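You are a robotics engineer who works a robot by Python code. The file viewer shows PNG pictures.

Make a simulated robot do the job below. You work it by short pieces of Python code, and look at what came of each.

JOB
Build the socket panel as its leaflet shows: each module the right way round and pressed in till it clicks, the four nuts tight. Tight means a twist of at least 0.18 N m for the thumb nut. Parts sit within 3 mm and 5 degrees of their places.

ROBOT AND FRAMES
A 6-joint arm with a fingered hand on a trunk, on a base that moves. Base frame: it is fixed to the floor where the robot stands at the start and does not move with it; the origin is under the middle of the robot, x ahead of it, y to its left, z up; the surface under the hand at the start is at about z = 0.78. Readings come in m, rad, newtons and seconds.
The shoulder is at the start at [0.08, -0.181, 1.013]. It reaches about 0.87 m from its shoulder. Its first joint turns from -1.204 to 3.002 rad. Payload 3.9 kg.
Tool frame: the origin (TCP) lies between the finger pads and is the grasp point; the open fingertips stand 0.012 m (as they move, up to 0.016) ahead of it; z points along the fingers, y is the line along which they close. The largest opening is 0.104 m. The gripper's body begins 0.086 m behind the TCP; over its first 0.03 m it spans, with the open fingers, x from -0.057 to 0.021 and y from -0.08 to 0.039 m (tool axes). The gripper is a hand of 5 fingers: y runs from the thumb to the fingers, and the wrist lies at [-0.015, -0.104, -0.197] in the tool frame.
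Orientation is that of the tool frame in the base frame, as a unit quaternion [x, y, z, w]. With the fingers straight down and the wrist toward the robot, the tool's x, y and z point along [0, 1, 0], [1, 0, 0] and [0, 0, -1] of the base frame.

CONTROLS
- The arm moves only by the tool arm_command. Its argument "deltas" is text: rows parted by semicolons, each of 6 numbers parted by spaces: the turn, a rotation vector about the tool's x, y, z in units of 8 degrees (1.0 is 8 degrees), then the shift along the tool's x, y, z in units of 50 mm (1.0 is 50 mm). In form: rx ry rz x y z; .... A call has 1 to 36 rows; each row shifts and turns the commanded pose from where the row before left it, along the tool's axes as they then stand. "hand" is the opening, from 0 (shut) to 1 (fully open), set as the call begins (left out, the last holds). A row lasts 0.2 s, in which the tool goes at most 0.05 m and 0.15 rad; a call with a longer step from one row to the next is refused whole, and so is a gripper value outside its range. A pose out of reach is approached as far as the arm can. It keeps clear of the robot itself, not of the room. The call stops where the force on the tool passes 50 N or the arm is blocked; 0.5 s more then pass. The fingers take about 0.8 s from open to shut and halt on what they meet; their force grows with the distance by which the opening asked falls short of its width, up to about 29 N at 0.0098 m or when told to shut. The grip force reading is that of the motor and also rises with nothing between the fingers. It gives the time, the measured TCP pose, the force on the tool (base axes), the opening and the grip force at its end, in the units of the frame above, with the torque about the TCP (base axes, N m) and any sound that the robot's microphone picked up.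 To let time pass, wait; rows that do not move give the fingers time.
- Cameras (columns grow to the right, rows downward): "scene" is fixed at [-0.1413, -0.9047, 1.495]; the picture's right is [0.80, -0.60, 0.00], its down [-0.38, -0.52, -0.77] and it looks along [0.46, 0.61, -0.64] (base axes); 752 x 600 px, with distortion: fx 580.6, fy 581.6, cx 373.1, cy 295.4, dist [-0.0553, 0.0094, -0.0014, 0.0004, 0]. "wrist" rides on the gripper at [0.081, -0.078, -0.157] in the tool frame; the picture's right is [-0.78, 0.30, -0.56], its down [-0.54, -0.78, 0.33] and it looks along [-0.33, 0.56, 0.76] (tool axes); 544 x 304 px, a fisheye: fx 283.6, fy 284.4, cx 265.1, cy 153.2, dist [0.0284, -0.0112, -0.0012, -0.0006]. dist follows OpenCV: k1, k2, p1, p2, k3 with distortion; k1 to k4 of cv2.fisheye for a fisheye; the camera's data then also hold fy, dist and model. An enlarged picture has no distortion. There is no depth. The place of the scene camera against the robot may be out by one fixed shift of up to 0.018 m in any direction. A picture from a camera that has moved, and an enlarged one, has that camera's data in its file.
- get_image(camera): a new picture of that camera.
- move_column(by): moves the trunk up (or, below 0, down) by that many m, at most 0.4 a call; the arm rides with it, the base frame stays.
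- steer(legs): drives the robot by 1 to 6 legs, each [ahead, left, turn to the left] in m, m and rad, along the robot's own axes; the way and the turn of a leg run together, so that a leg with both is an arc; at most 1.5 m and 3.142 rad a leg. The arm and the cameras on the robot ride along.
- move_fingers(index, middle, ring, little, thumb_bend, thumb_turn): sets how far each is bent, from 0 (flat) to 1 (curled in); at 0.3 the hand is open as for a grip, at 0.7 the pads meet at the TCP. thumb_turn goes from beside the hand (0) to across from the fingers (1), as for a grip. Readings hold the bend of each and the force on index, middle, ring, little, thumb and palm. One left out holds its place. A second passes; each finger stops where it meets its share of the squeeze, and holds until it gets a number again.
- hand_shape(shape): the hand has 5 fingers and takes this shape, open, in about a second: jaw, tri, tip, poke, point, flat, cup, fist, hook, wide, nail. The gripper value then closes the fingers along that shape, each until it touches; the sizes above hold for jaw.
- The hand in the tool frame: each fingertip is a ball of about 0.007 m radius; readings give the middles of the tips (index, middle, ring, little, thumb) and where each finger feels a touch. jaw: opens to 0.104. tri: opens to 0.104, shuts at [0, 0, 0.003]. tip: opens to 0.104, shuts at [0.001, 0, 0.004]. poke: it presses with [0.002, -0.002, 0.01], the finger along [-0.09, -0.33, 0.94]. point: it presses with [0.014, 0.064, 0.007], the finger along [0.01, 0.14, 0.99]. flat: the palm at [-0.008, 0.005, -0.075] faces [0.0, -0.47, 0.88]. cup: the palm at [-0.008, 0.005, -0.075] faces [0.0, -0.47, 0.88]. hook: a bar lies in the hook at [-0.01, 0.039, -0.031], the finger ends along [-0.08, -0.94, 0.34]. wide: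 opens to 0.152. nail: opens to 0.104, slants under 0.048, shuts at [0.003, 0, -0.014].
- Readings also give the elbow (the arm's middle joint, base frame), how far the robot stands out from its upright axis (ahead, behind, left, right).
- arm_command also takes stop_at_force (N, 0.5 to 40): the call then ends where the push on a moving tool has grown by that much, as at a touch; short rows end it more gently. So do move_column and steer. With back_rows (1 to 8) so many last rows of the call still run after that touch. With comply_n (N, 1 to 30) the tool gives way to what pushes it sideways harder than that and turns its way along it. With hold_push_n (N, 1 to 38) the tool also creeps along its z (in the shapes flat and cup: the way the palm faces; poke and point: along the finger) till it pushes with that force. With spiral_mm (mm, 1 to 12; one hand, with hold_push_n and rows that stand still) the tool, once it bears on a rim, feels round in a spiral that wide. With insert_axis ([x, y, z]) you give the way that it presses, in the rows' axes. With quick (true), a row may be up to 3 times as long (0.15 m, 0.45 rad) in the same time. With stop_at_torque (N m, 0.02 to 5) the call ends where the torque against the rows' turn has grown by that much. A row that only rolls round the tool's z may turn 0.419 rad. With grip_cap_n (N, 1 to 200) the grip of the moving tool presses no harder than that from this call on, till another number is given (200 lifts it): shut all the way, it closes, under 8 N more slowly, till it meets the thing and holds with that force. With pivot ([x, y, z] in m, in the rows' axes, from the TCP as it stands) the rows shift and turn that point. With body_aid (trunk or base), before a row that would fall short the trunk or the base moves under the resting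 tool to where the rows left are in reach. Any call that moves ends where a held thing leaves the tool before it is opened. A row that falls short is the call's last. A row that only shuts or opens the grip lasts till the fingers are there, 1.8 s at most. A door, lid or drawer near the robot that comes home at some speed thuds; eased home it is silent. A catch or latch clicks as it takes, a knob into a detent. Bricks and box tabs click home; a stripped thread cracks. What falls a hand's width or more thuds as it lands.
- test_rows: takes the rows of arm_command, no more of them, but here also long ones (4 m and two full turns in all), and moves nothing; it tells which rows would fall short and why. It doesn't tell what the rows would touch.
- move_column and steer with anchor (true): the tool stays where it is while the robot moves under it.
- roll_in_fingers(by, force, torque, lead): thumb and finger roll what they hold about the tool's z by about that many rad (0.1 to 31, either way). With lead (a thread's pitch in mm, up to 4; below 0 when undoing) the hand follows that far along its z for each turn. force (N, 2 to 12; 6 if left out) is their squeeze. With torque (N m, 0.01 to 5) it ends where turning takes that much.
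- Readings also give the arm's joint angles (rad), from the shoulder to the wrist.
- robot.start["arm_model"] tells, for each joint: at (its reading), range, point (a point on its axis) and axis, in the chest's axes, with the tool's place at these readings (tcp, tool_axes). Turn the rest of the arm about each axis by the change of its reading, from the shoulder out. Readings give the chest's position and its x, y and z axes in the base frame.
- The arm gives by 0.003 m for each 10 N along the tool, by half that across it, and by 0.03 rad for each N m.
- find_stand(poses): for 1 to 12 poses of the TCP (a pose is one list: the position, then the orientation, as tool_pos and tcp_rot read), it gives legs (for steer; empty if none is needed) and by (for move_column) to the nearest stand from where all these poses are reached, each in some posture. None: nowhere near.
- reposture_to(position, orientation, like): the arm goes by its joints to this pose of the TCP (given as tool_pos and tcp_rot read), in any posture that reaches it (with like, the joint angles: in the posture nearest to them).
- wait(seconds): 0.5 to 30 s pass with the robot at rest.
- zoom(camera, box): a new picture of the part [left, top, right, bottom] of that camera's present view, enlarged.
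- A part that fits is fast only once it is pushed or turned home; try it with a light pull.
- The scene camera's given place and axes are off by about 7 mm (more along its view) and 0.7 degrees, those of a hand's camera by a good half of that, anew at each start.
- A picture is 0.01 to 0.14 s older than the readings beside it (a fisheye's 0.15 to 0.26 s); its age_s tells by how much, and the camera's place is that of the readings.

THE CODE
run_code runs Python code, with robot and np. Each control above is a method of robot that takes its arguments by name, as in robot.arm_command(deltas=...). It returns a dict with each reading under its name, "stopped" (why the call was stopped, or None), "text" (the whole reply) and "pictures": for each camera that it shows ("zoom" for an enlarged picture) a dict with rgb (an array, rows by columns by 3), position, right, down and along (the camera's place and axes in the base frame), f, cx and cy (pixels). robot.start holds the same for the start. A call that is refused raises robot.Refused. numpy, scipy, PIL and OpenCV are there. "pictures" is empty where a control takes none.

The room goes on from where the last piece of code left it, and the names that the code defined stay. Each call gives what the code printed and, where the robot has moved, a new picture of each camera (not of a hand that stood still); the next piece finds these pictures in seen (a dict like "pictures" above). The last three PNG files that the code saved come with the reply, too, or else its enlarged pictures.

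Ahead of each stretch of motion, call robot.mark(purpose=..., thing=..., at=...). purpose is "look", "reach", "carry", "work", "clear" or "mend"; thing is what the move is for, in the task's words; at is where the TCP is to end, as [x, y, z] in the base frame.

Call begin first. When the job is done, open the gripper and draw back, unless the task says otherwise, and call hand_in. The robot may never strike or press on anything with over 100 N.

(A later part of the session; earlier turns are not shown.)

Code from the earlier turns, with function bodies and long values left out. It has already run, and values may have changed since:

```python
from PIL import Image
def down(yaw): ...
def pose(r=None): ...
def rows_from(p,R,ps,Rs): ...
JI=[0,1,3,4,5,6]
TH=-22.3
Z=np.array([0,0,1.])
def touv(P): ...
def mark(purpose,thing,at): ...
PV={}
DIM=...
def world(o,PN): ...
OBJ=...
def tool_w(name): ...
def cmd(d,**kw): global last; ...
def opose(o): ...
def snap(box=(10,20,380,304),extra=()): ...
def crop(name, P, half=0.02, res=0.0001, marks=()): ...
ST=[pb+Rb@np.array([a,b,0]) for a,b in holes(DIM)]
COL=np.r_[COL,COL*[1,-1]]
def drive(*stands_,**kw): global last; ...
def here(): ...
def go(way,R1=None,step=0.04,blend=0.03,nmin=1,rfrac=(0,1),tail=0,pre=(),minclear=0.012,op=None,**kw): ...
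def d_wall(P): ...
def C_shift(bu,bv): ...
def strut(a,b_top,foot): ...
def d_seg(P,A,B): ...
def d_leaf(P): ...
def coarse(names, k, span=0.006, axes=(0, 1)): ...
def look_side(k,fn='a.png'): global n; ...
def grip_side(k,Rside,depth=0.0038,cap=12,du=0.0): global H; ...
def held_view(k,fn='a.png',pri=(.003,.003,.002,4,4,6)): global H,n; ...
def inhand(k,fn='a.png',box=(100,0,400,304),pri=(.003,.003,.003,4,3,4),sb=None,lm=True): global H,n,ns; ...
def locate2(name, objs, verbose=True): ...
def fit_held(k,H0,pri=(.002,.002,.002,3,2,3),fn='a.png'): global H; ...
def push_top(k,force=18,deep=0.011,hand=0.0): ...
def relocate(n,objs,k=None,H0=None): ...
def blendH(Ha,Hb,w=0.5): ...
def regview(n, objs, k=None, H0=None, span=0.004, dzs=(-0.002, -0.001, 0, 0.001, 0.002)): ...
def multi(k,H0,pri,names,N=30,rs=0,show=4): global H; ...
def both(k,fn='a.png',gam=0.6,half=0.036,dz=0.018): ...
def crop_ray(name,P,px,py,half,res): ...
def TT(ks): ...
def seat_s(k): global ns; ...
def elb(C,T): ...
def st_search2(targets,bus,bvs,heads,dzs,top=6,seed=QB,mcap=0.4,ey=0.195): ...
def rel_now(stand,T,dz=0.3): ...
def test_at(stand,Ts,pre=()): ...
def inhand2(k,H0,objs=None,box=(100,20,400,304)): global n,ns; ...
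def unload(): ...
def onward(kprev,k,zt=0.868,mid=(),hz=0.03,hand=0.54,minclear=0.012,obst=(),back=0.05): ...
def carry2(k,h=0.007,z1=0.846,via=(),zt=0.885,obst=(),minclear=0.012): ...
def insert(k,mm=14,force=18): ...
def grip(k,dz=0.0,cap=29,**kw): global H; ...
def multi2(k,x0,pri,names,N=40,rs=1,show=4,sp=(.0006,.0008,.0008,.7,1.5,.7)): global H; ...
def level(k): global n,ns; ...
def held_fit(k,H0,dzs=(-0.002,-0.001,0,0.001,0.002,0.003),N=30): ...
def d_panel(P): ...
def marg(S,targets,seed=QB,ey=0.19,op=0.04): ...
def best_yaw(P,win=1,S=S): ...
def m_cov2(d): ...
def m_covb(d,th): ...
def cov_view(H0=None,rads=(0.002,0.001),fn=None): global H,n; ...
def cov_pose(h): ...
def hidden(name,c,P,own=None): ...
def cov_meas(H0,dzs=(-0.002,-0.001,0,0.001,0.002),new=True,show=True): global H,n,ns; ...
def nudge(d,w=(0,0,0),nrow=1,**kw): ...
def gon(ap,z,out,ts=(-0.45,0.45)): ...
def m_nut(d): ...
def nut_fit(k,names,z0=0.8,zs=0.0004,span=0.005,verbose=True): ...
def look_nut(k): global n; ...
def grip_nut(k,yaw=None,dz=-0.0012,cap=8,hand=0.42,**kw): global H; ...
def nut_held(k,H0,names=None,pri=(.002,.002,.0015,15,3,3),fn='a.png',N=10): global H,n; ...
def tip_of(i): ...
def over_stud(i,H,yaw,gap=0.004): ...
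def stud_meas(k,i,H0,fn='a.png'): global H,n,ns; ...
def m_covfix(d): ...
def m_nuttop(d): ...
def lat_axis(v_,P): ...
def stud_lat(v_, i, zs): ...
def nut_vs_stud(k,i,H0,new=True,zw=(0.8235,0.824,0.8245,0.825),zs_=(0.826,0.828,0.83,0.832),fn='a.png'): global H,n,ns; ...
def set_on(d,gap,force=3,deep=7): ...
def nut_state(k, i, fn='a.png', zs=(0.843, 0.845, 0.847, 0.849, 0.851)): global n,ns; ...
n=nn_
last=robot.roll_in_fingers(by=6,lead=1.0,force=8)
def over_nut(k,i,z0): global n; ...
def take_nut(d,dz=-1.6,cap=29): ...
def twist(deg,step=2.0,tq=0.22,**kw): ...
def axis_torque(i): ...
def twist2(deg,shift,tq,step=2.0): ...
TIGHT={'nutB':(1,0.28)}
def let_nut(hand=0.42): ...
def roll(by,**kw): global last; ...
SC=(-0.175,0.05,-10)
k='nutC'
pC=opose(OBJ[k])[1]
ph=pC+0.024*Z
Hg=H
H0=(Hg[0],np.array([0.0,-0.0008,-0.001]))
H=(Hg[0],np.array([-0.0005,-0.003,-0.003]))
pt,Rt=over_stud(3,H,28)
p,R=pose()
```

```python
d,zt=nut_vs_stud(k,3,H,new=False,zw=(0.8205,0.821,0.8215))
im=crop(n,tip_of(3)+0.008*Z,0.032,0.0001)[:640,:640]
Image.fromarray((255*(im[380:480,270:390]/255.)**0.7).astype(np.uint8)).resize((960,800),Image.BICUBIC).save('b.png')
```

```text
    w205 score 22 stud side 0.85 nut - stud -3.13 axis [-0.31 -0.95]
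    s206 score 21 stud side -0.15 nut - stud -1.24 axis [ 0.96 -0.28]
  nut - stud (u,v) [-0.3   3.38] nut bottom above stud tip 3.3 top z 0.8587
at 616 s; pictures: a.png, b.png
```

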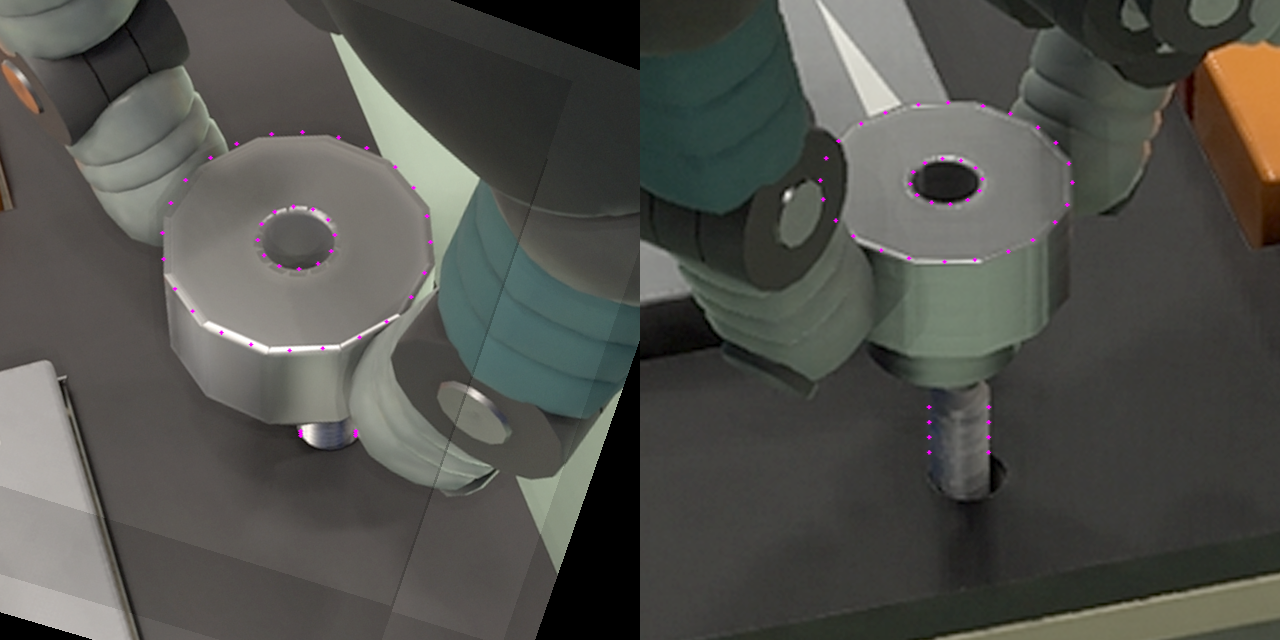

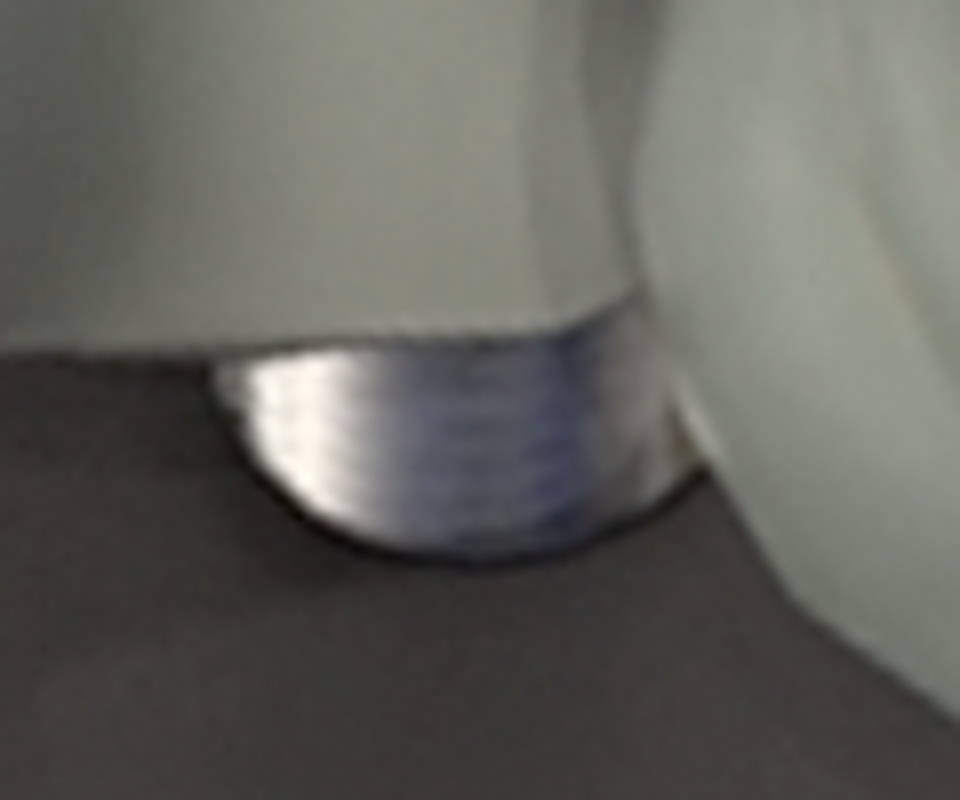

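```python
set_on(d,3.5,force=2.5,deep=10)
nut_state(k,3,zs=(0.847,0.849,0.851,0.855))
print(last['fingertips'],last['touch'] if 'touch' in last else None)
```

```text
t 618.2 stop stopped in row 9: the force on the tool changed by as much as was asked; the commanded pose now lies on the row's line, as far along as the tool got pos [ 0.3408 -0.3191  0.8456] yaw/pitch/roll [ 5.84  0.16 -0.01] F [2.3, 1.3, 0.2] T [-0.02, 0.03, -0.01] w 0.0225 ff [4.8, 0.0, 0.0, 0.0, 2.9, 0.1] {}
  >> ['touch: [[0.0015, 0.0124, 0.0037], -, -, -, [-0.0014, -0.0137, 0.002]]', "stopped in row 9: the force on the tool changed by as much as was asked; the commanded pose now lies on the row's line, as far along as the tool got"]
  sank 11.2
  nut [ 0.437  -0.1668  0.8475 12.9095] score 29 gap to cover 4.4 tool - nut [ 1.6  1.1 -2.7]
[[0.0001, 0.0166, 0.0039], [-0.0076, -0.0036, -0.0555], [-0.0247, -0.0053, -0.0626], [-0.0359, -0.0062, -0.0688], [0.0004, -0.0193, 0.0031]] [[0.0015, 0.0124, 0.0037], None, None, None, [-0.0014, -0.0137, 0.002]]
at 618 s; pictures: scene, wrist, a.png
```

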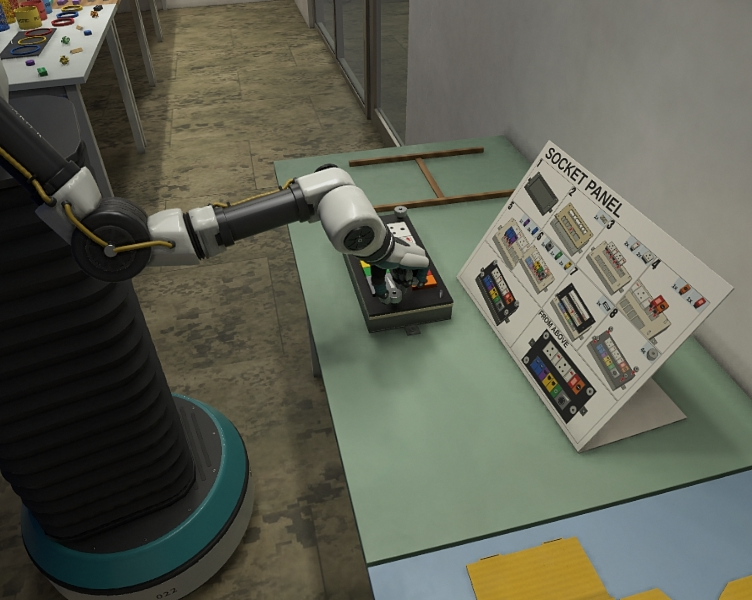

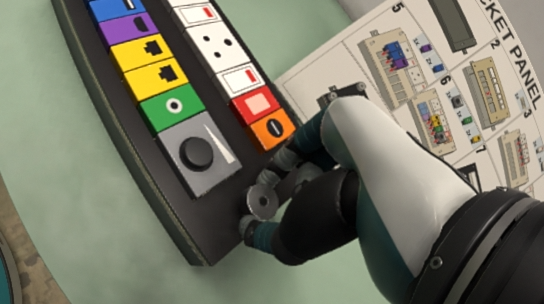

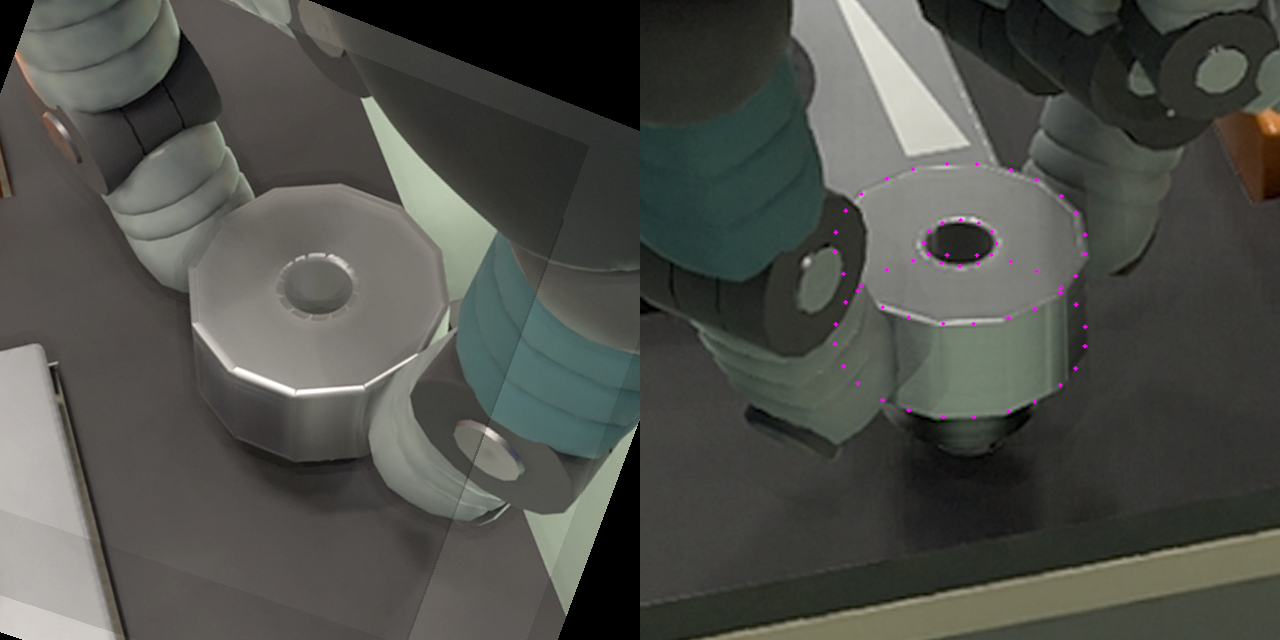

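```python
p,R=pose();mark('work','thumb nut',p-0.004*Z)
roll(18,lead=1)
nut_state(k,3,zs=(0.843,0.845,0.847))
```

```text
t 671.6 stop None pos [ 0.3408 -0.3199  0.842 ] yaw/pitch/roll [ 5.84  0.16 -0.01] F [-0.1, 0.2, -0.1] T [0.01, 0.02, -0.01] w 0.0276 ff [0.0, 0.0, 0.1, 0.1, 0.0, 0.1] {}
  >> ['fingers rolled: 17.994', 'strokes: 27']
  wrist turned 0.0 moved [ 0.3 -0.7 -3.6] took 53.4 [0.0081, 0.0186, 0.0037] [-0.0079, -0.0225, 0.0032]
  nut [ 0.4368 -0.1668  0.844  23.0236] score 29 gap to cover 0.9 tool - nut [ 0.2 -0.1 -2. ]
at 672 s; pictures: scene, wrist, a.png
```

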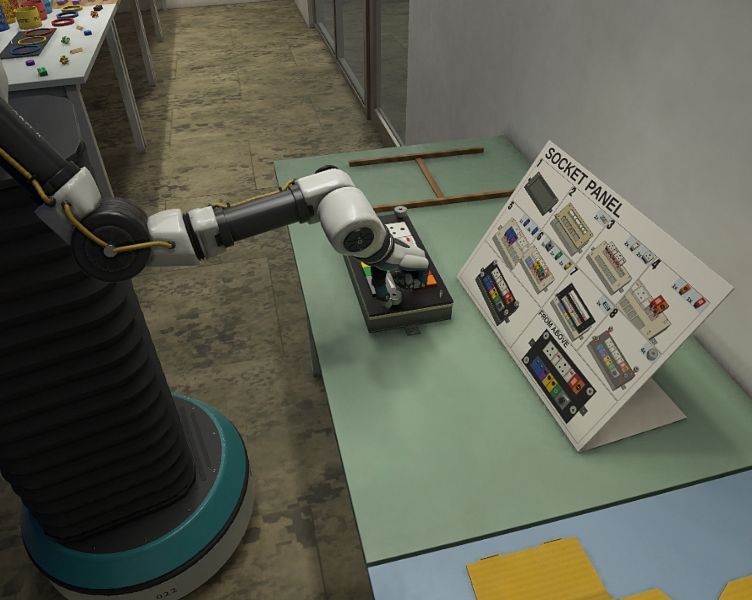

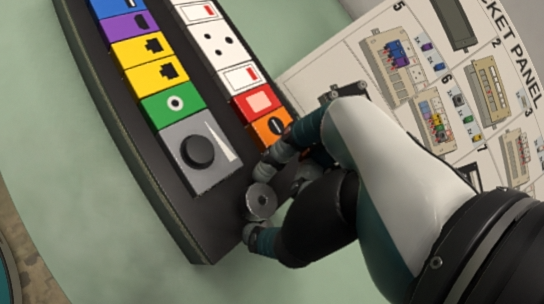

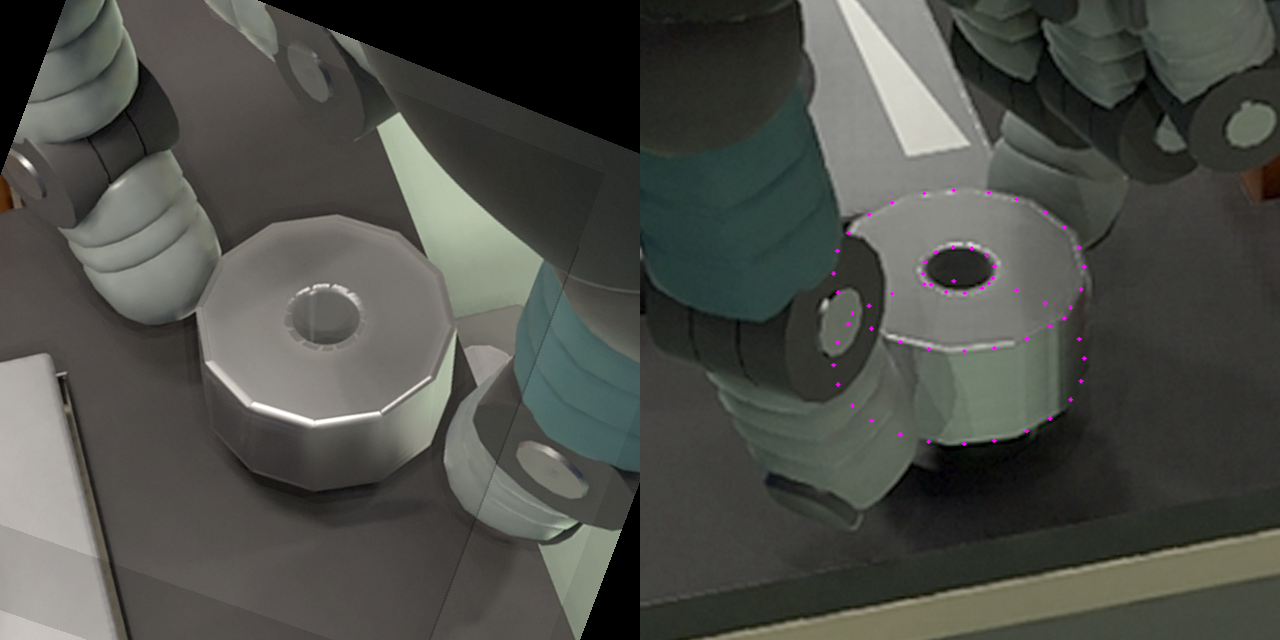

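```python
roll(10,torque=0.06)
d,os_=over_nut(k,3,0.8433)
```

```text
t 690.6 stop the twist at the wrist rose to the torque asked for pos [ 0.3408 -0.3198  0.8416] yaw/pitch/roll [ 5.84  0.16 -0.01] F [-0.1, -0.3, -0.2] T [-0.03, 0.01, 0.0] w 0.0287 ff [0.1, 0.0, 0.1, 0.0, 0.0, 0.1] {}
  >> ['mean force: [0.01, 0.14, 0.37]', 'fingers rolled: 5.445', 'strokes: 8', 'stopped: the twist at the wrist rose to the torque asked for']
  wrist turned 0.0 moved [-0.   0.1 -0.4] took 19.0 [0.0015, 0.0208, 0.0036] [0.0, -0.0225, 0.0031]
  nut [ 0.437  -0.1669  0.8434 -0.1187] score 35 gap to cover 0.3 tool - nut [-0.  -0.1 -1.7]
nutC [ 0.4356 -0.1668  0.8432 13.4153] score 31
  tool - nut [ 1.3 -0.1 -1.5] [28.1  0.2  0.1] nut yaw (scene) -0.1
at 691 s; pictures: scene, wrist, a.png
```

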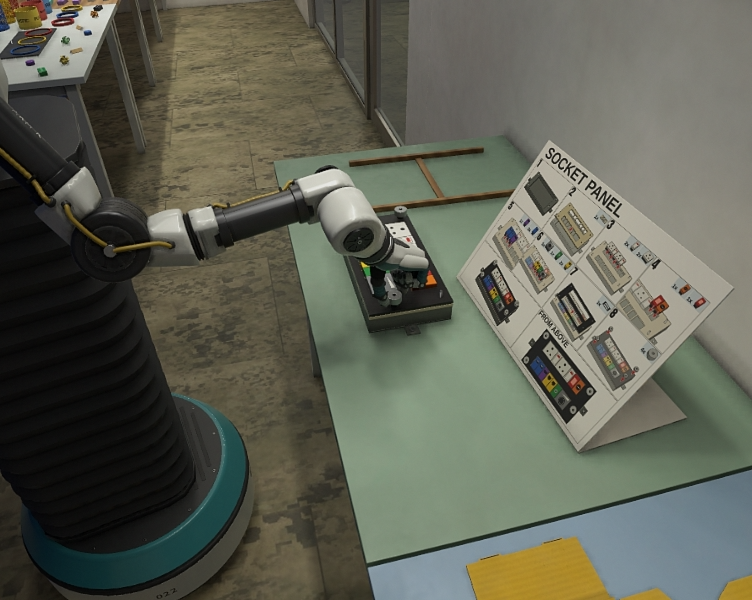

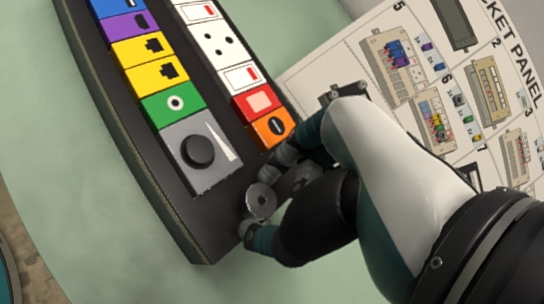

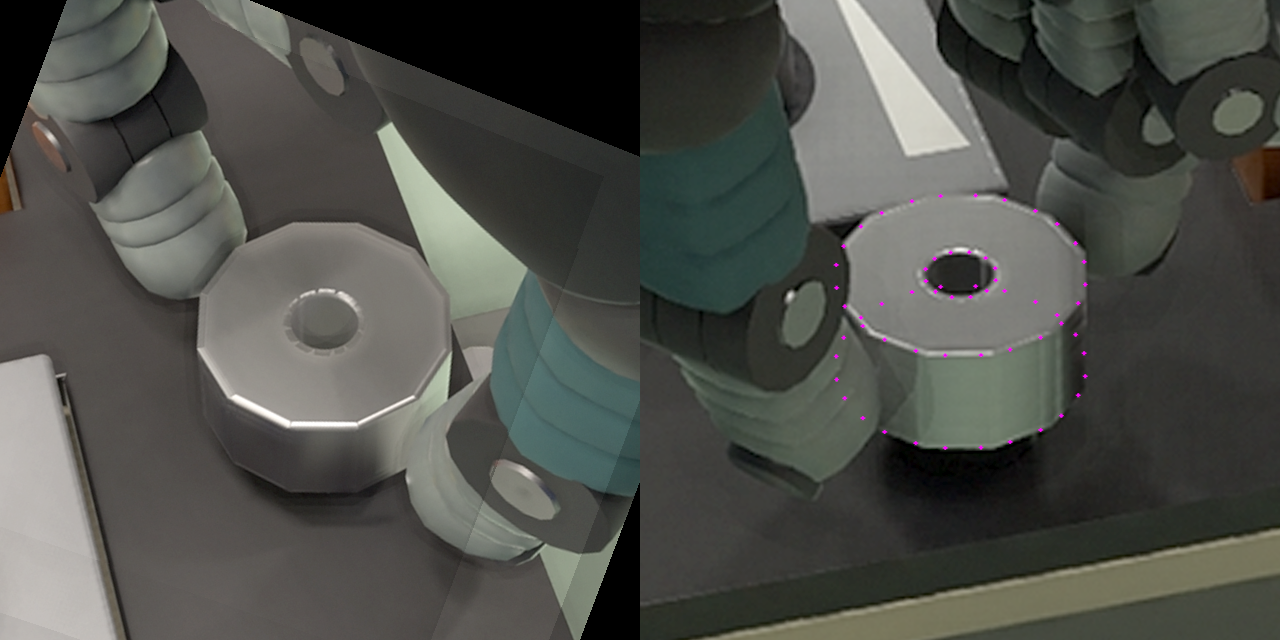

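```python
p,R=pose();mark('work','thumb nut',p)
cmd('0 0 0 0 0 0',hand=0.0,grip_cap_n=29);print(last['fingertips'][0],last['fingertips'][4])
t0=last['torque'][2]
twist(56,tq=0.25)
print('axis torque',axis_torque(3))
nut_state(k,3,zs=(0.843,))
```

```text
t 691.7 stop None pos [ 0.3409 -0.3179  0.843 ] yaw/pitch/roll [5.91 0.26 0.23] F [0.4, 2.2, -0.5] T [0.03, 0.0, 0.0] w 0.0198 ff [15.3, 0.1, 0.1, 0.0, 14.4, 0.1] {}
  >> ['mean force: [0.46, 0.78, 0.12]', 'touch: [[0.0004, 0.0107, 0.0046], -, -, -, [-0.0006, -0.0129, 0.0024]]']
[0.0014, 0.0155, 0.0038] [0.0011, -0.0183, 0.002]
t 699.9 stop stopped in row 27: the held thing left the tool; the commanded pose is now the measured one pos [ 0.3515 -0.315   0.8471] yaw/pitch/roll [-43.69  -1.33   0.69] F [8.5, 0.5, -1.4] T [-0.01, -0.02, 0.03] w 0.0029 ff [0.1, 0.1, 0.0, 0.1, 0.1, 0.0] {}
  >> ['stopped in row 27: the held thing left the tool; the commanded pose is now the measured one']
  turned 49.6 torque [-0.01, -0.02, 0.03] [0.0022, 0.0026, 0.0017] [0.008, 0.0024, -0.0018] None
axis torque -0.008779658759347941
  nut [ 0.437  -0.1669  0.8432 23.7885] score 31 gap to cover 0.1 tool - nut [10.3  8.4  3.8]
at 700 s; pictures: scene, wrist, a.png
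```

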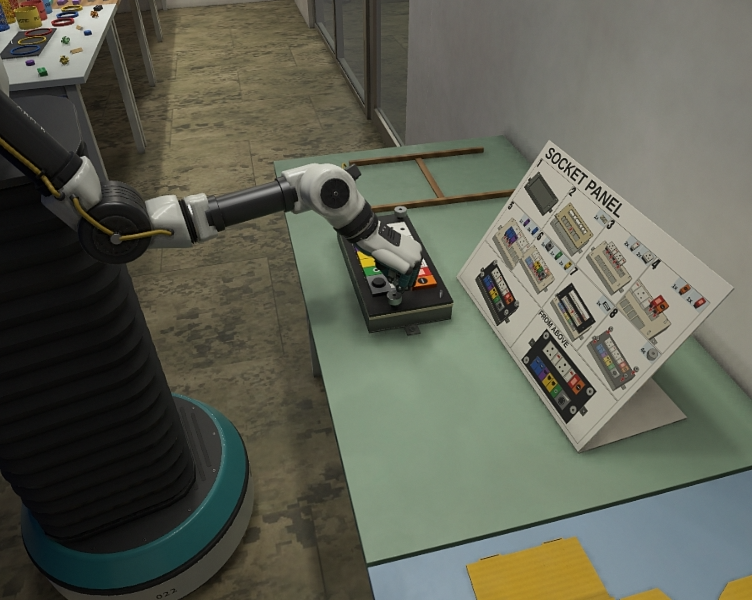

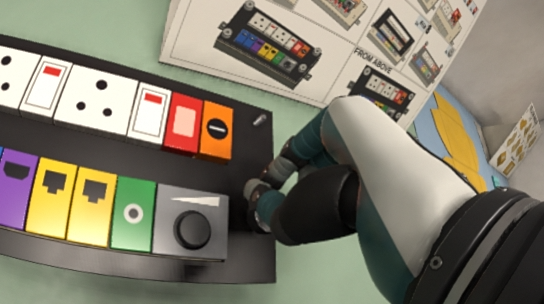

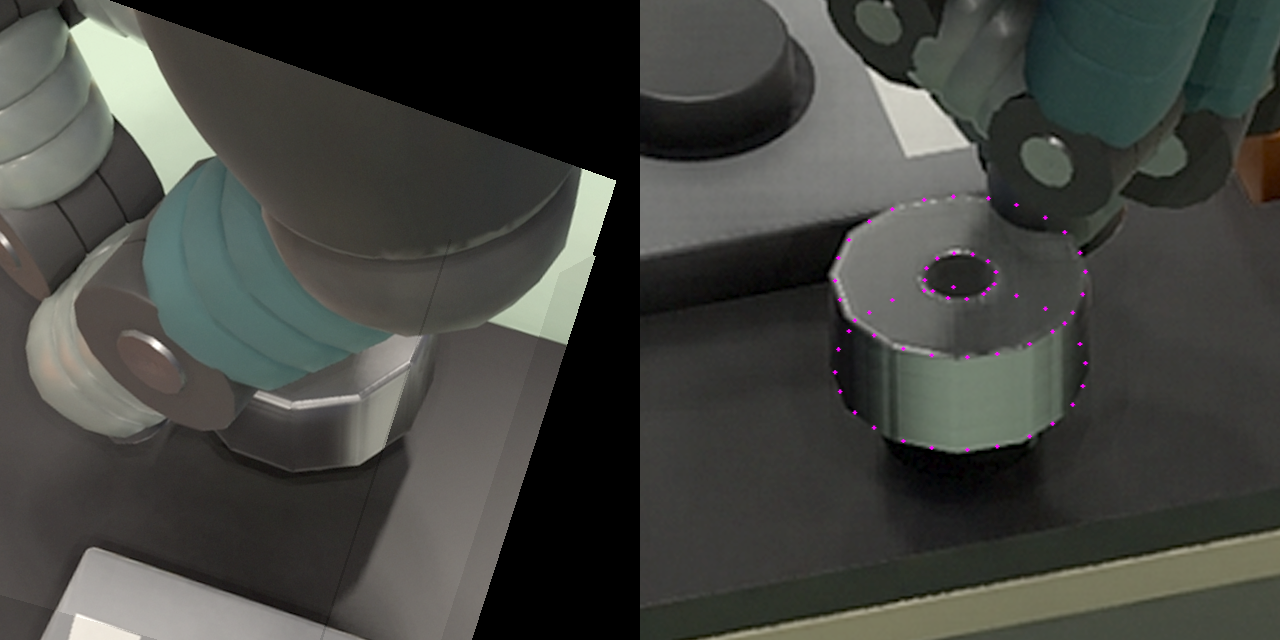

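```python
p,R=pose();pn=np.r_[ST[3][:2],0.8432];mark('mend','thumb nut',pn)
cmd(rows_from(p,R,[p+np.array([0.0005,0,0.004]),p+np.array([0,0,0.011])],[R,R]),grip_cap_n=8)
Rg=down(TH+28);ph=pn+0.009*Z+0.0006*Rg[:,1]
go([ph+0.009*Z,ph],Rg,step=0.012,blend=0.004,rfrac=(0,0.8),hand=0.42)
d,os_=over_nut(k,3,0.8432)
```

```text
t 700.9 stop None pos [ 0.3492 -0.3155  0.8568] yaw/pitch/roll [-43.73  -0.75   0.57] F [0.2, -0.5, -0.5] T [-0.01, 0.03, 0.03] w 0.0 ff [0.0, 0.1, 0.0, 0.0, 0.0, 0.0] {}
   check: margin 0.53 leaf/wall/table [0.126 0.442 0.073] q end [ 0.4   0.32  1.29  0.55 -1.1  -0.41]
t 703.2 stop None pos [ 0.3404 -0.3188  0.8525] yaw/pitch/roll [ 5.91 -0.25 -0.07] F [-0.1, 0.4, -0.2] T [-0.02, 0.03, -0.01] w 0.0419 ff [0.0, 0.1, 0.0, 0.0, 0.0, 0.1] {}
   err uvz mm [-1.6  0.8  0.3] ang [-0.07 -0.25  0.21]
  nut [ 0.4369 -0.1668  0.8434 -2.6827] score 40 gap to cover 0.3 tool - nut [ 0.6 -0.   8.1]
nutC [ 0.4355 -0.1672  0.8433 -2.6009] score 34
  tool - nut [2.  0.3 8.1] [28.1 -0.2  0.2] nut yaw (scene) -2.7
at 703 s; pictures: scene, wrist, a.png
```

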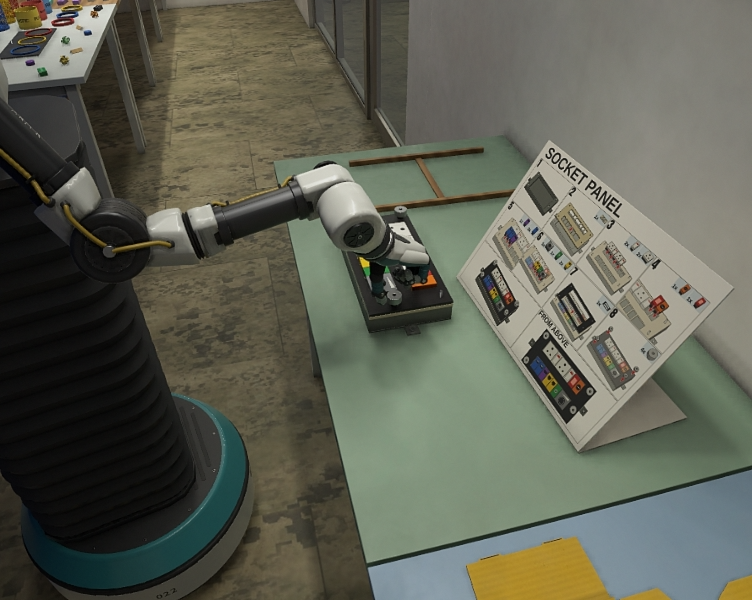

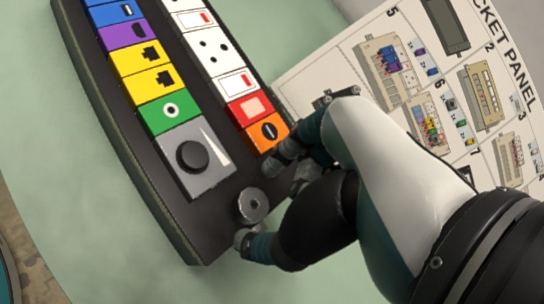

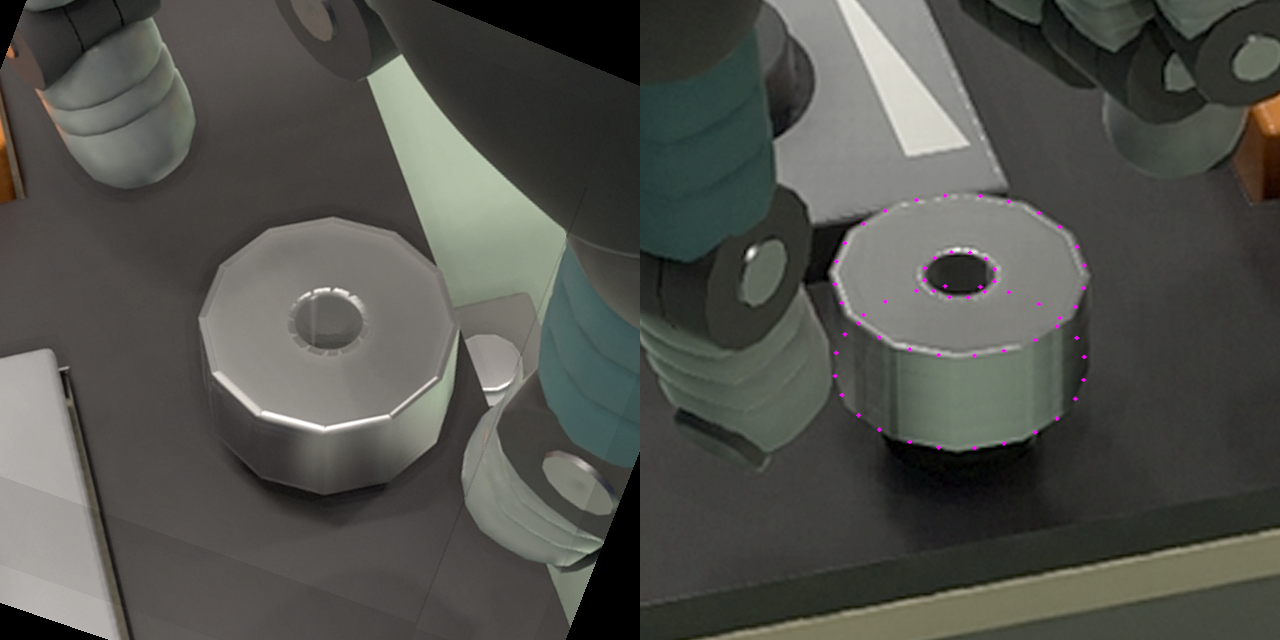

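```python
mark('mend','thumb nut',pn-0.0016*Z)
take_nut(d)
PV[n]=np.zeros(6)
n=snap((205,150,300,250));PV[n]=np.zeros(6);nut_fit(k,[n],z0=0.8433,zs=0.0005,span=0.003);p,R=tool_w(n);print('nut in tool',(R.T@(opose(OBJ[k])[1]-p)*1000).round(1))
Image.fromarray(crop(n,opose(OBJ[k])[1],0.03,0.0001,world(OBJ[k],m_nut(DIM))[0])).save('a.png')
```

```text
t 704.2 stop None pos [ 0.3407 -0.3198  0.8413] yaw/pitch/roll [ 5.91 -0.25 -0.07] F [0.3, 0.7, -0.4] T [0.01, -0.01, 0.01] w 0.0419 ff [0.1, 0.1, 0.0, 0.0, 0.0, 0.1] {}
t 706.0 stop None pos [ 0.3403 -0.3197  0.841 ] yaw/pitch/roll [ 5.91 -0.33 -0.15] F [-0.3, -0.3, 0.0] T [0.03, -0.04, 0.03] w 0.014 ff [27.0, 0.0, 0.0, 0.0, 27.6, 0.1] {}
  >> ['mean force: [-0.02, 0.08, 0.02]', 'touch: [[-0.0001, 0.0123, 0.0042], -, -, -, [0.0001, -0.0119, 0.0022]]']
[-0.0002, 0.0156, 0.0041] [-0.0004, -0.0164, 0.0026]
nutC [ 0.4375 -0.1668  0.8431 -3.1878] score 22
nut in tool [-0.8 -0.  -1.9]
at 706 s; pictures: scene, wrist, a.png
```

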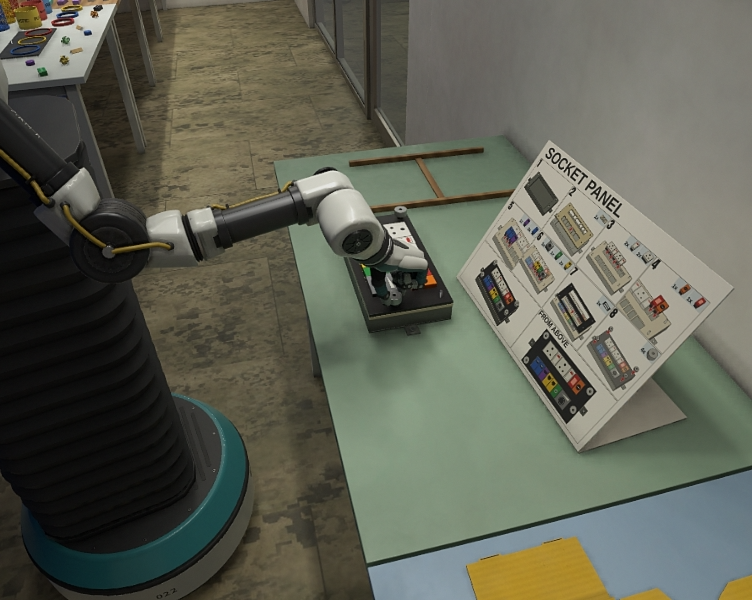

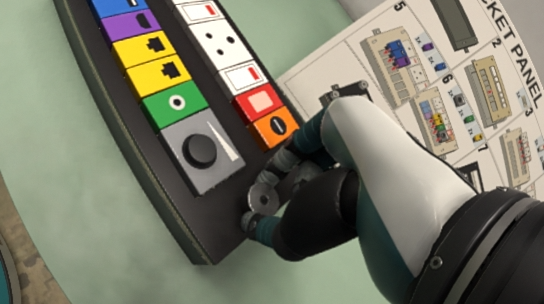

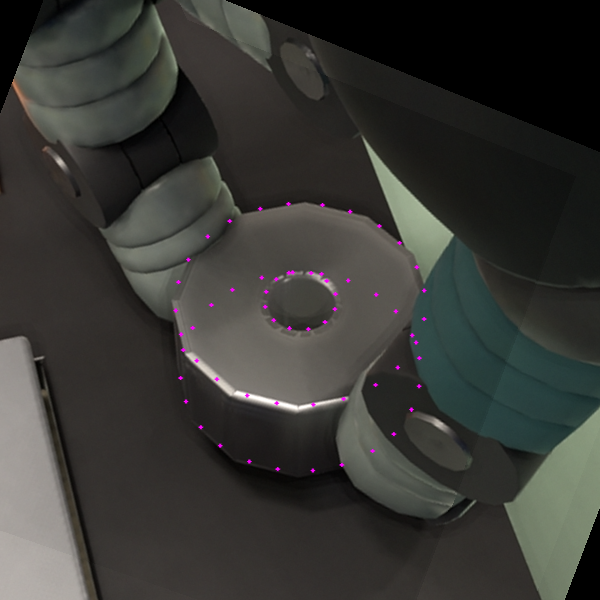

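```python
mark('work','thumb nut',pose()[0])
twist(30,tq=0.23)
print('axis torque',axis_torque(3))
nut_state(k,3,zs=(0.843,))
```

```text
t 709.0 stop stopped in row 9: the torque grew by the amount asked; the commanded pose is now the measured one pos [ 0.3407 -0.3194  0.841 ] yaw/pitch/roll [-10.39  -0.26   0.22] F [0.3, 1.7, 0.6] T [0.03, -0.03, 0.25] w 0.0136 ff [31.4, 0.0, 0.0, 0.1, 30.5, 0.0] {}
  >> ['touch: [[0.0002, 0.0114, 0.0036], -, -, -, [-0.0007, -0.0135, 0.0031]]', 'stopped in row 9: the torque grew by the amount asked; the commanded pose is now the measured one']
  turned 16.3 torque [0.03, -0.03, 0.25] [0.0003, 0.015, 0.0041] [-0.0016, -0.0164, 0.0032] None
axis torque 0.2492973343245084
  nut [ 0.437  -0.1668  0.8432 20.4325] score 28 gap to cover 0.1 tool - nut [ 0.8  0.7 -2.5]
at 709 s; pictures: scene, wrist, a.png
```

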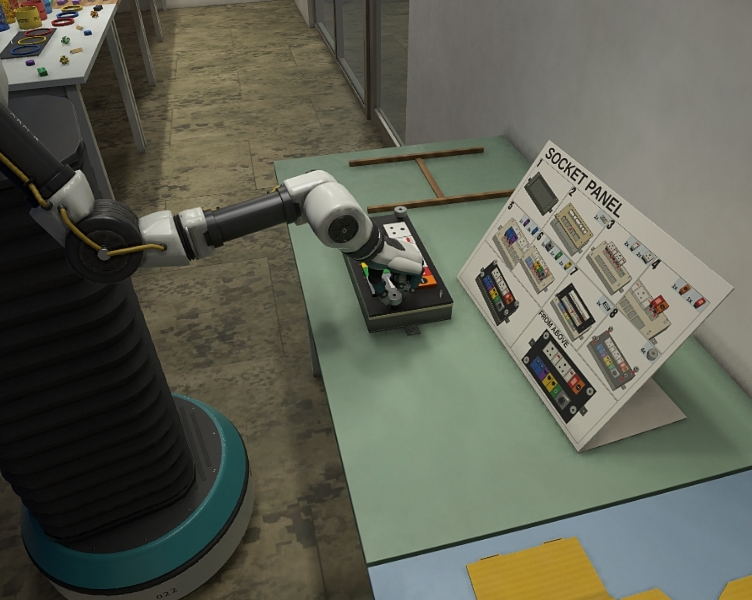

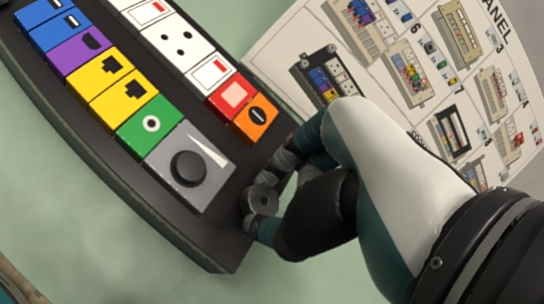

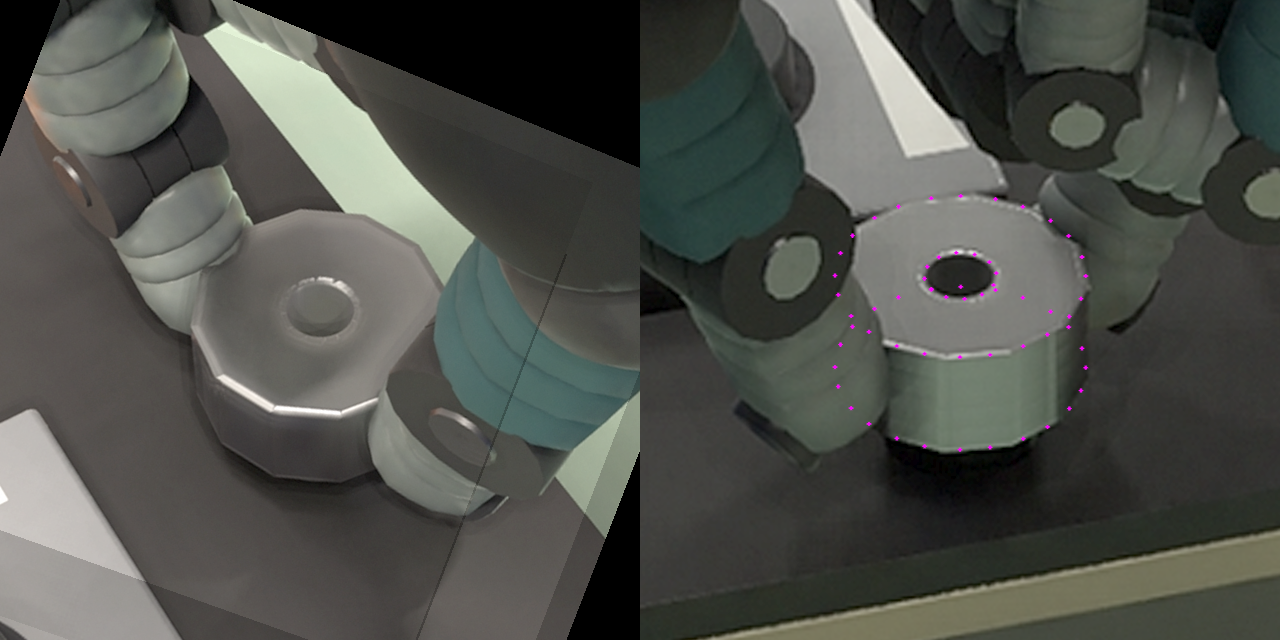

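```python
TIGHT['nutC']=(3,0.25)
print(COL,JI)
print(robot.start['arm_model'])
```

```text
[[ 0.15   0.11 ]
 [ 0.11   0.16 ]
 [-0.17   0.16 ]
 [-0.225  0.1  ]
 [ 0.15  -0.11 ]
 [ 0.11  -0.16 ]
 [-0.17  -0.16 ]
 [-0.225 -0.1  ]] [0, 1, 3, 4, 5, 6]
{'at': [1.40272, 2.02336, 0.0, 2.22721, 2.20767, -1.70815, 0.58503], 'range': [[-1.15192, 2.96706], [-0.40143, 2.56563], [0.0, 0.0], [0.03491, 2.51327], [-2.86234, 2.86234], [-2.00713, 2.00713], [-3.00197, 3.00197]], 'point': [[0.0389, -0.1079, 0.0013], [0.0388, -0.1776, 0.0015], [-0.004, -0.2668, 0.0091], [-0.0991, -0.4749, 0.0561], [-0.068, -0.4427, 0.1472], [0.0342, -0.3804, 0.326], [0.0778, -0.3808, 0.2925]], 'axis': [[-0.001, -1.0, 0.0035], [-0.1666, -0.0033, -0.986], [0.0, 0.0, 0.0], [-0.8864, 0.4386, 0.1483], [0.3956, 0.551, 0.7347], [0.3338, -0.8316, 0.4439], [0.7934, -0.0065, -0.6086]], 'slides': [False, False, False, False, False, False, False], 'tcp': [0.1876, -0.367, 0.1637], 'tool_axes': [[0.0029, 1.0, -0.0069], [0.9636, -0.0009, 0.2674], [0.2673, -0.0074, -0.9636]]}
at 709 s; pictures: none, as the robot has not moved
```

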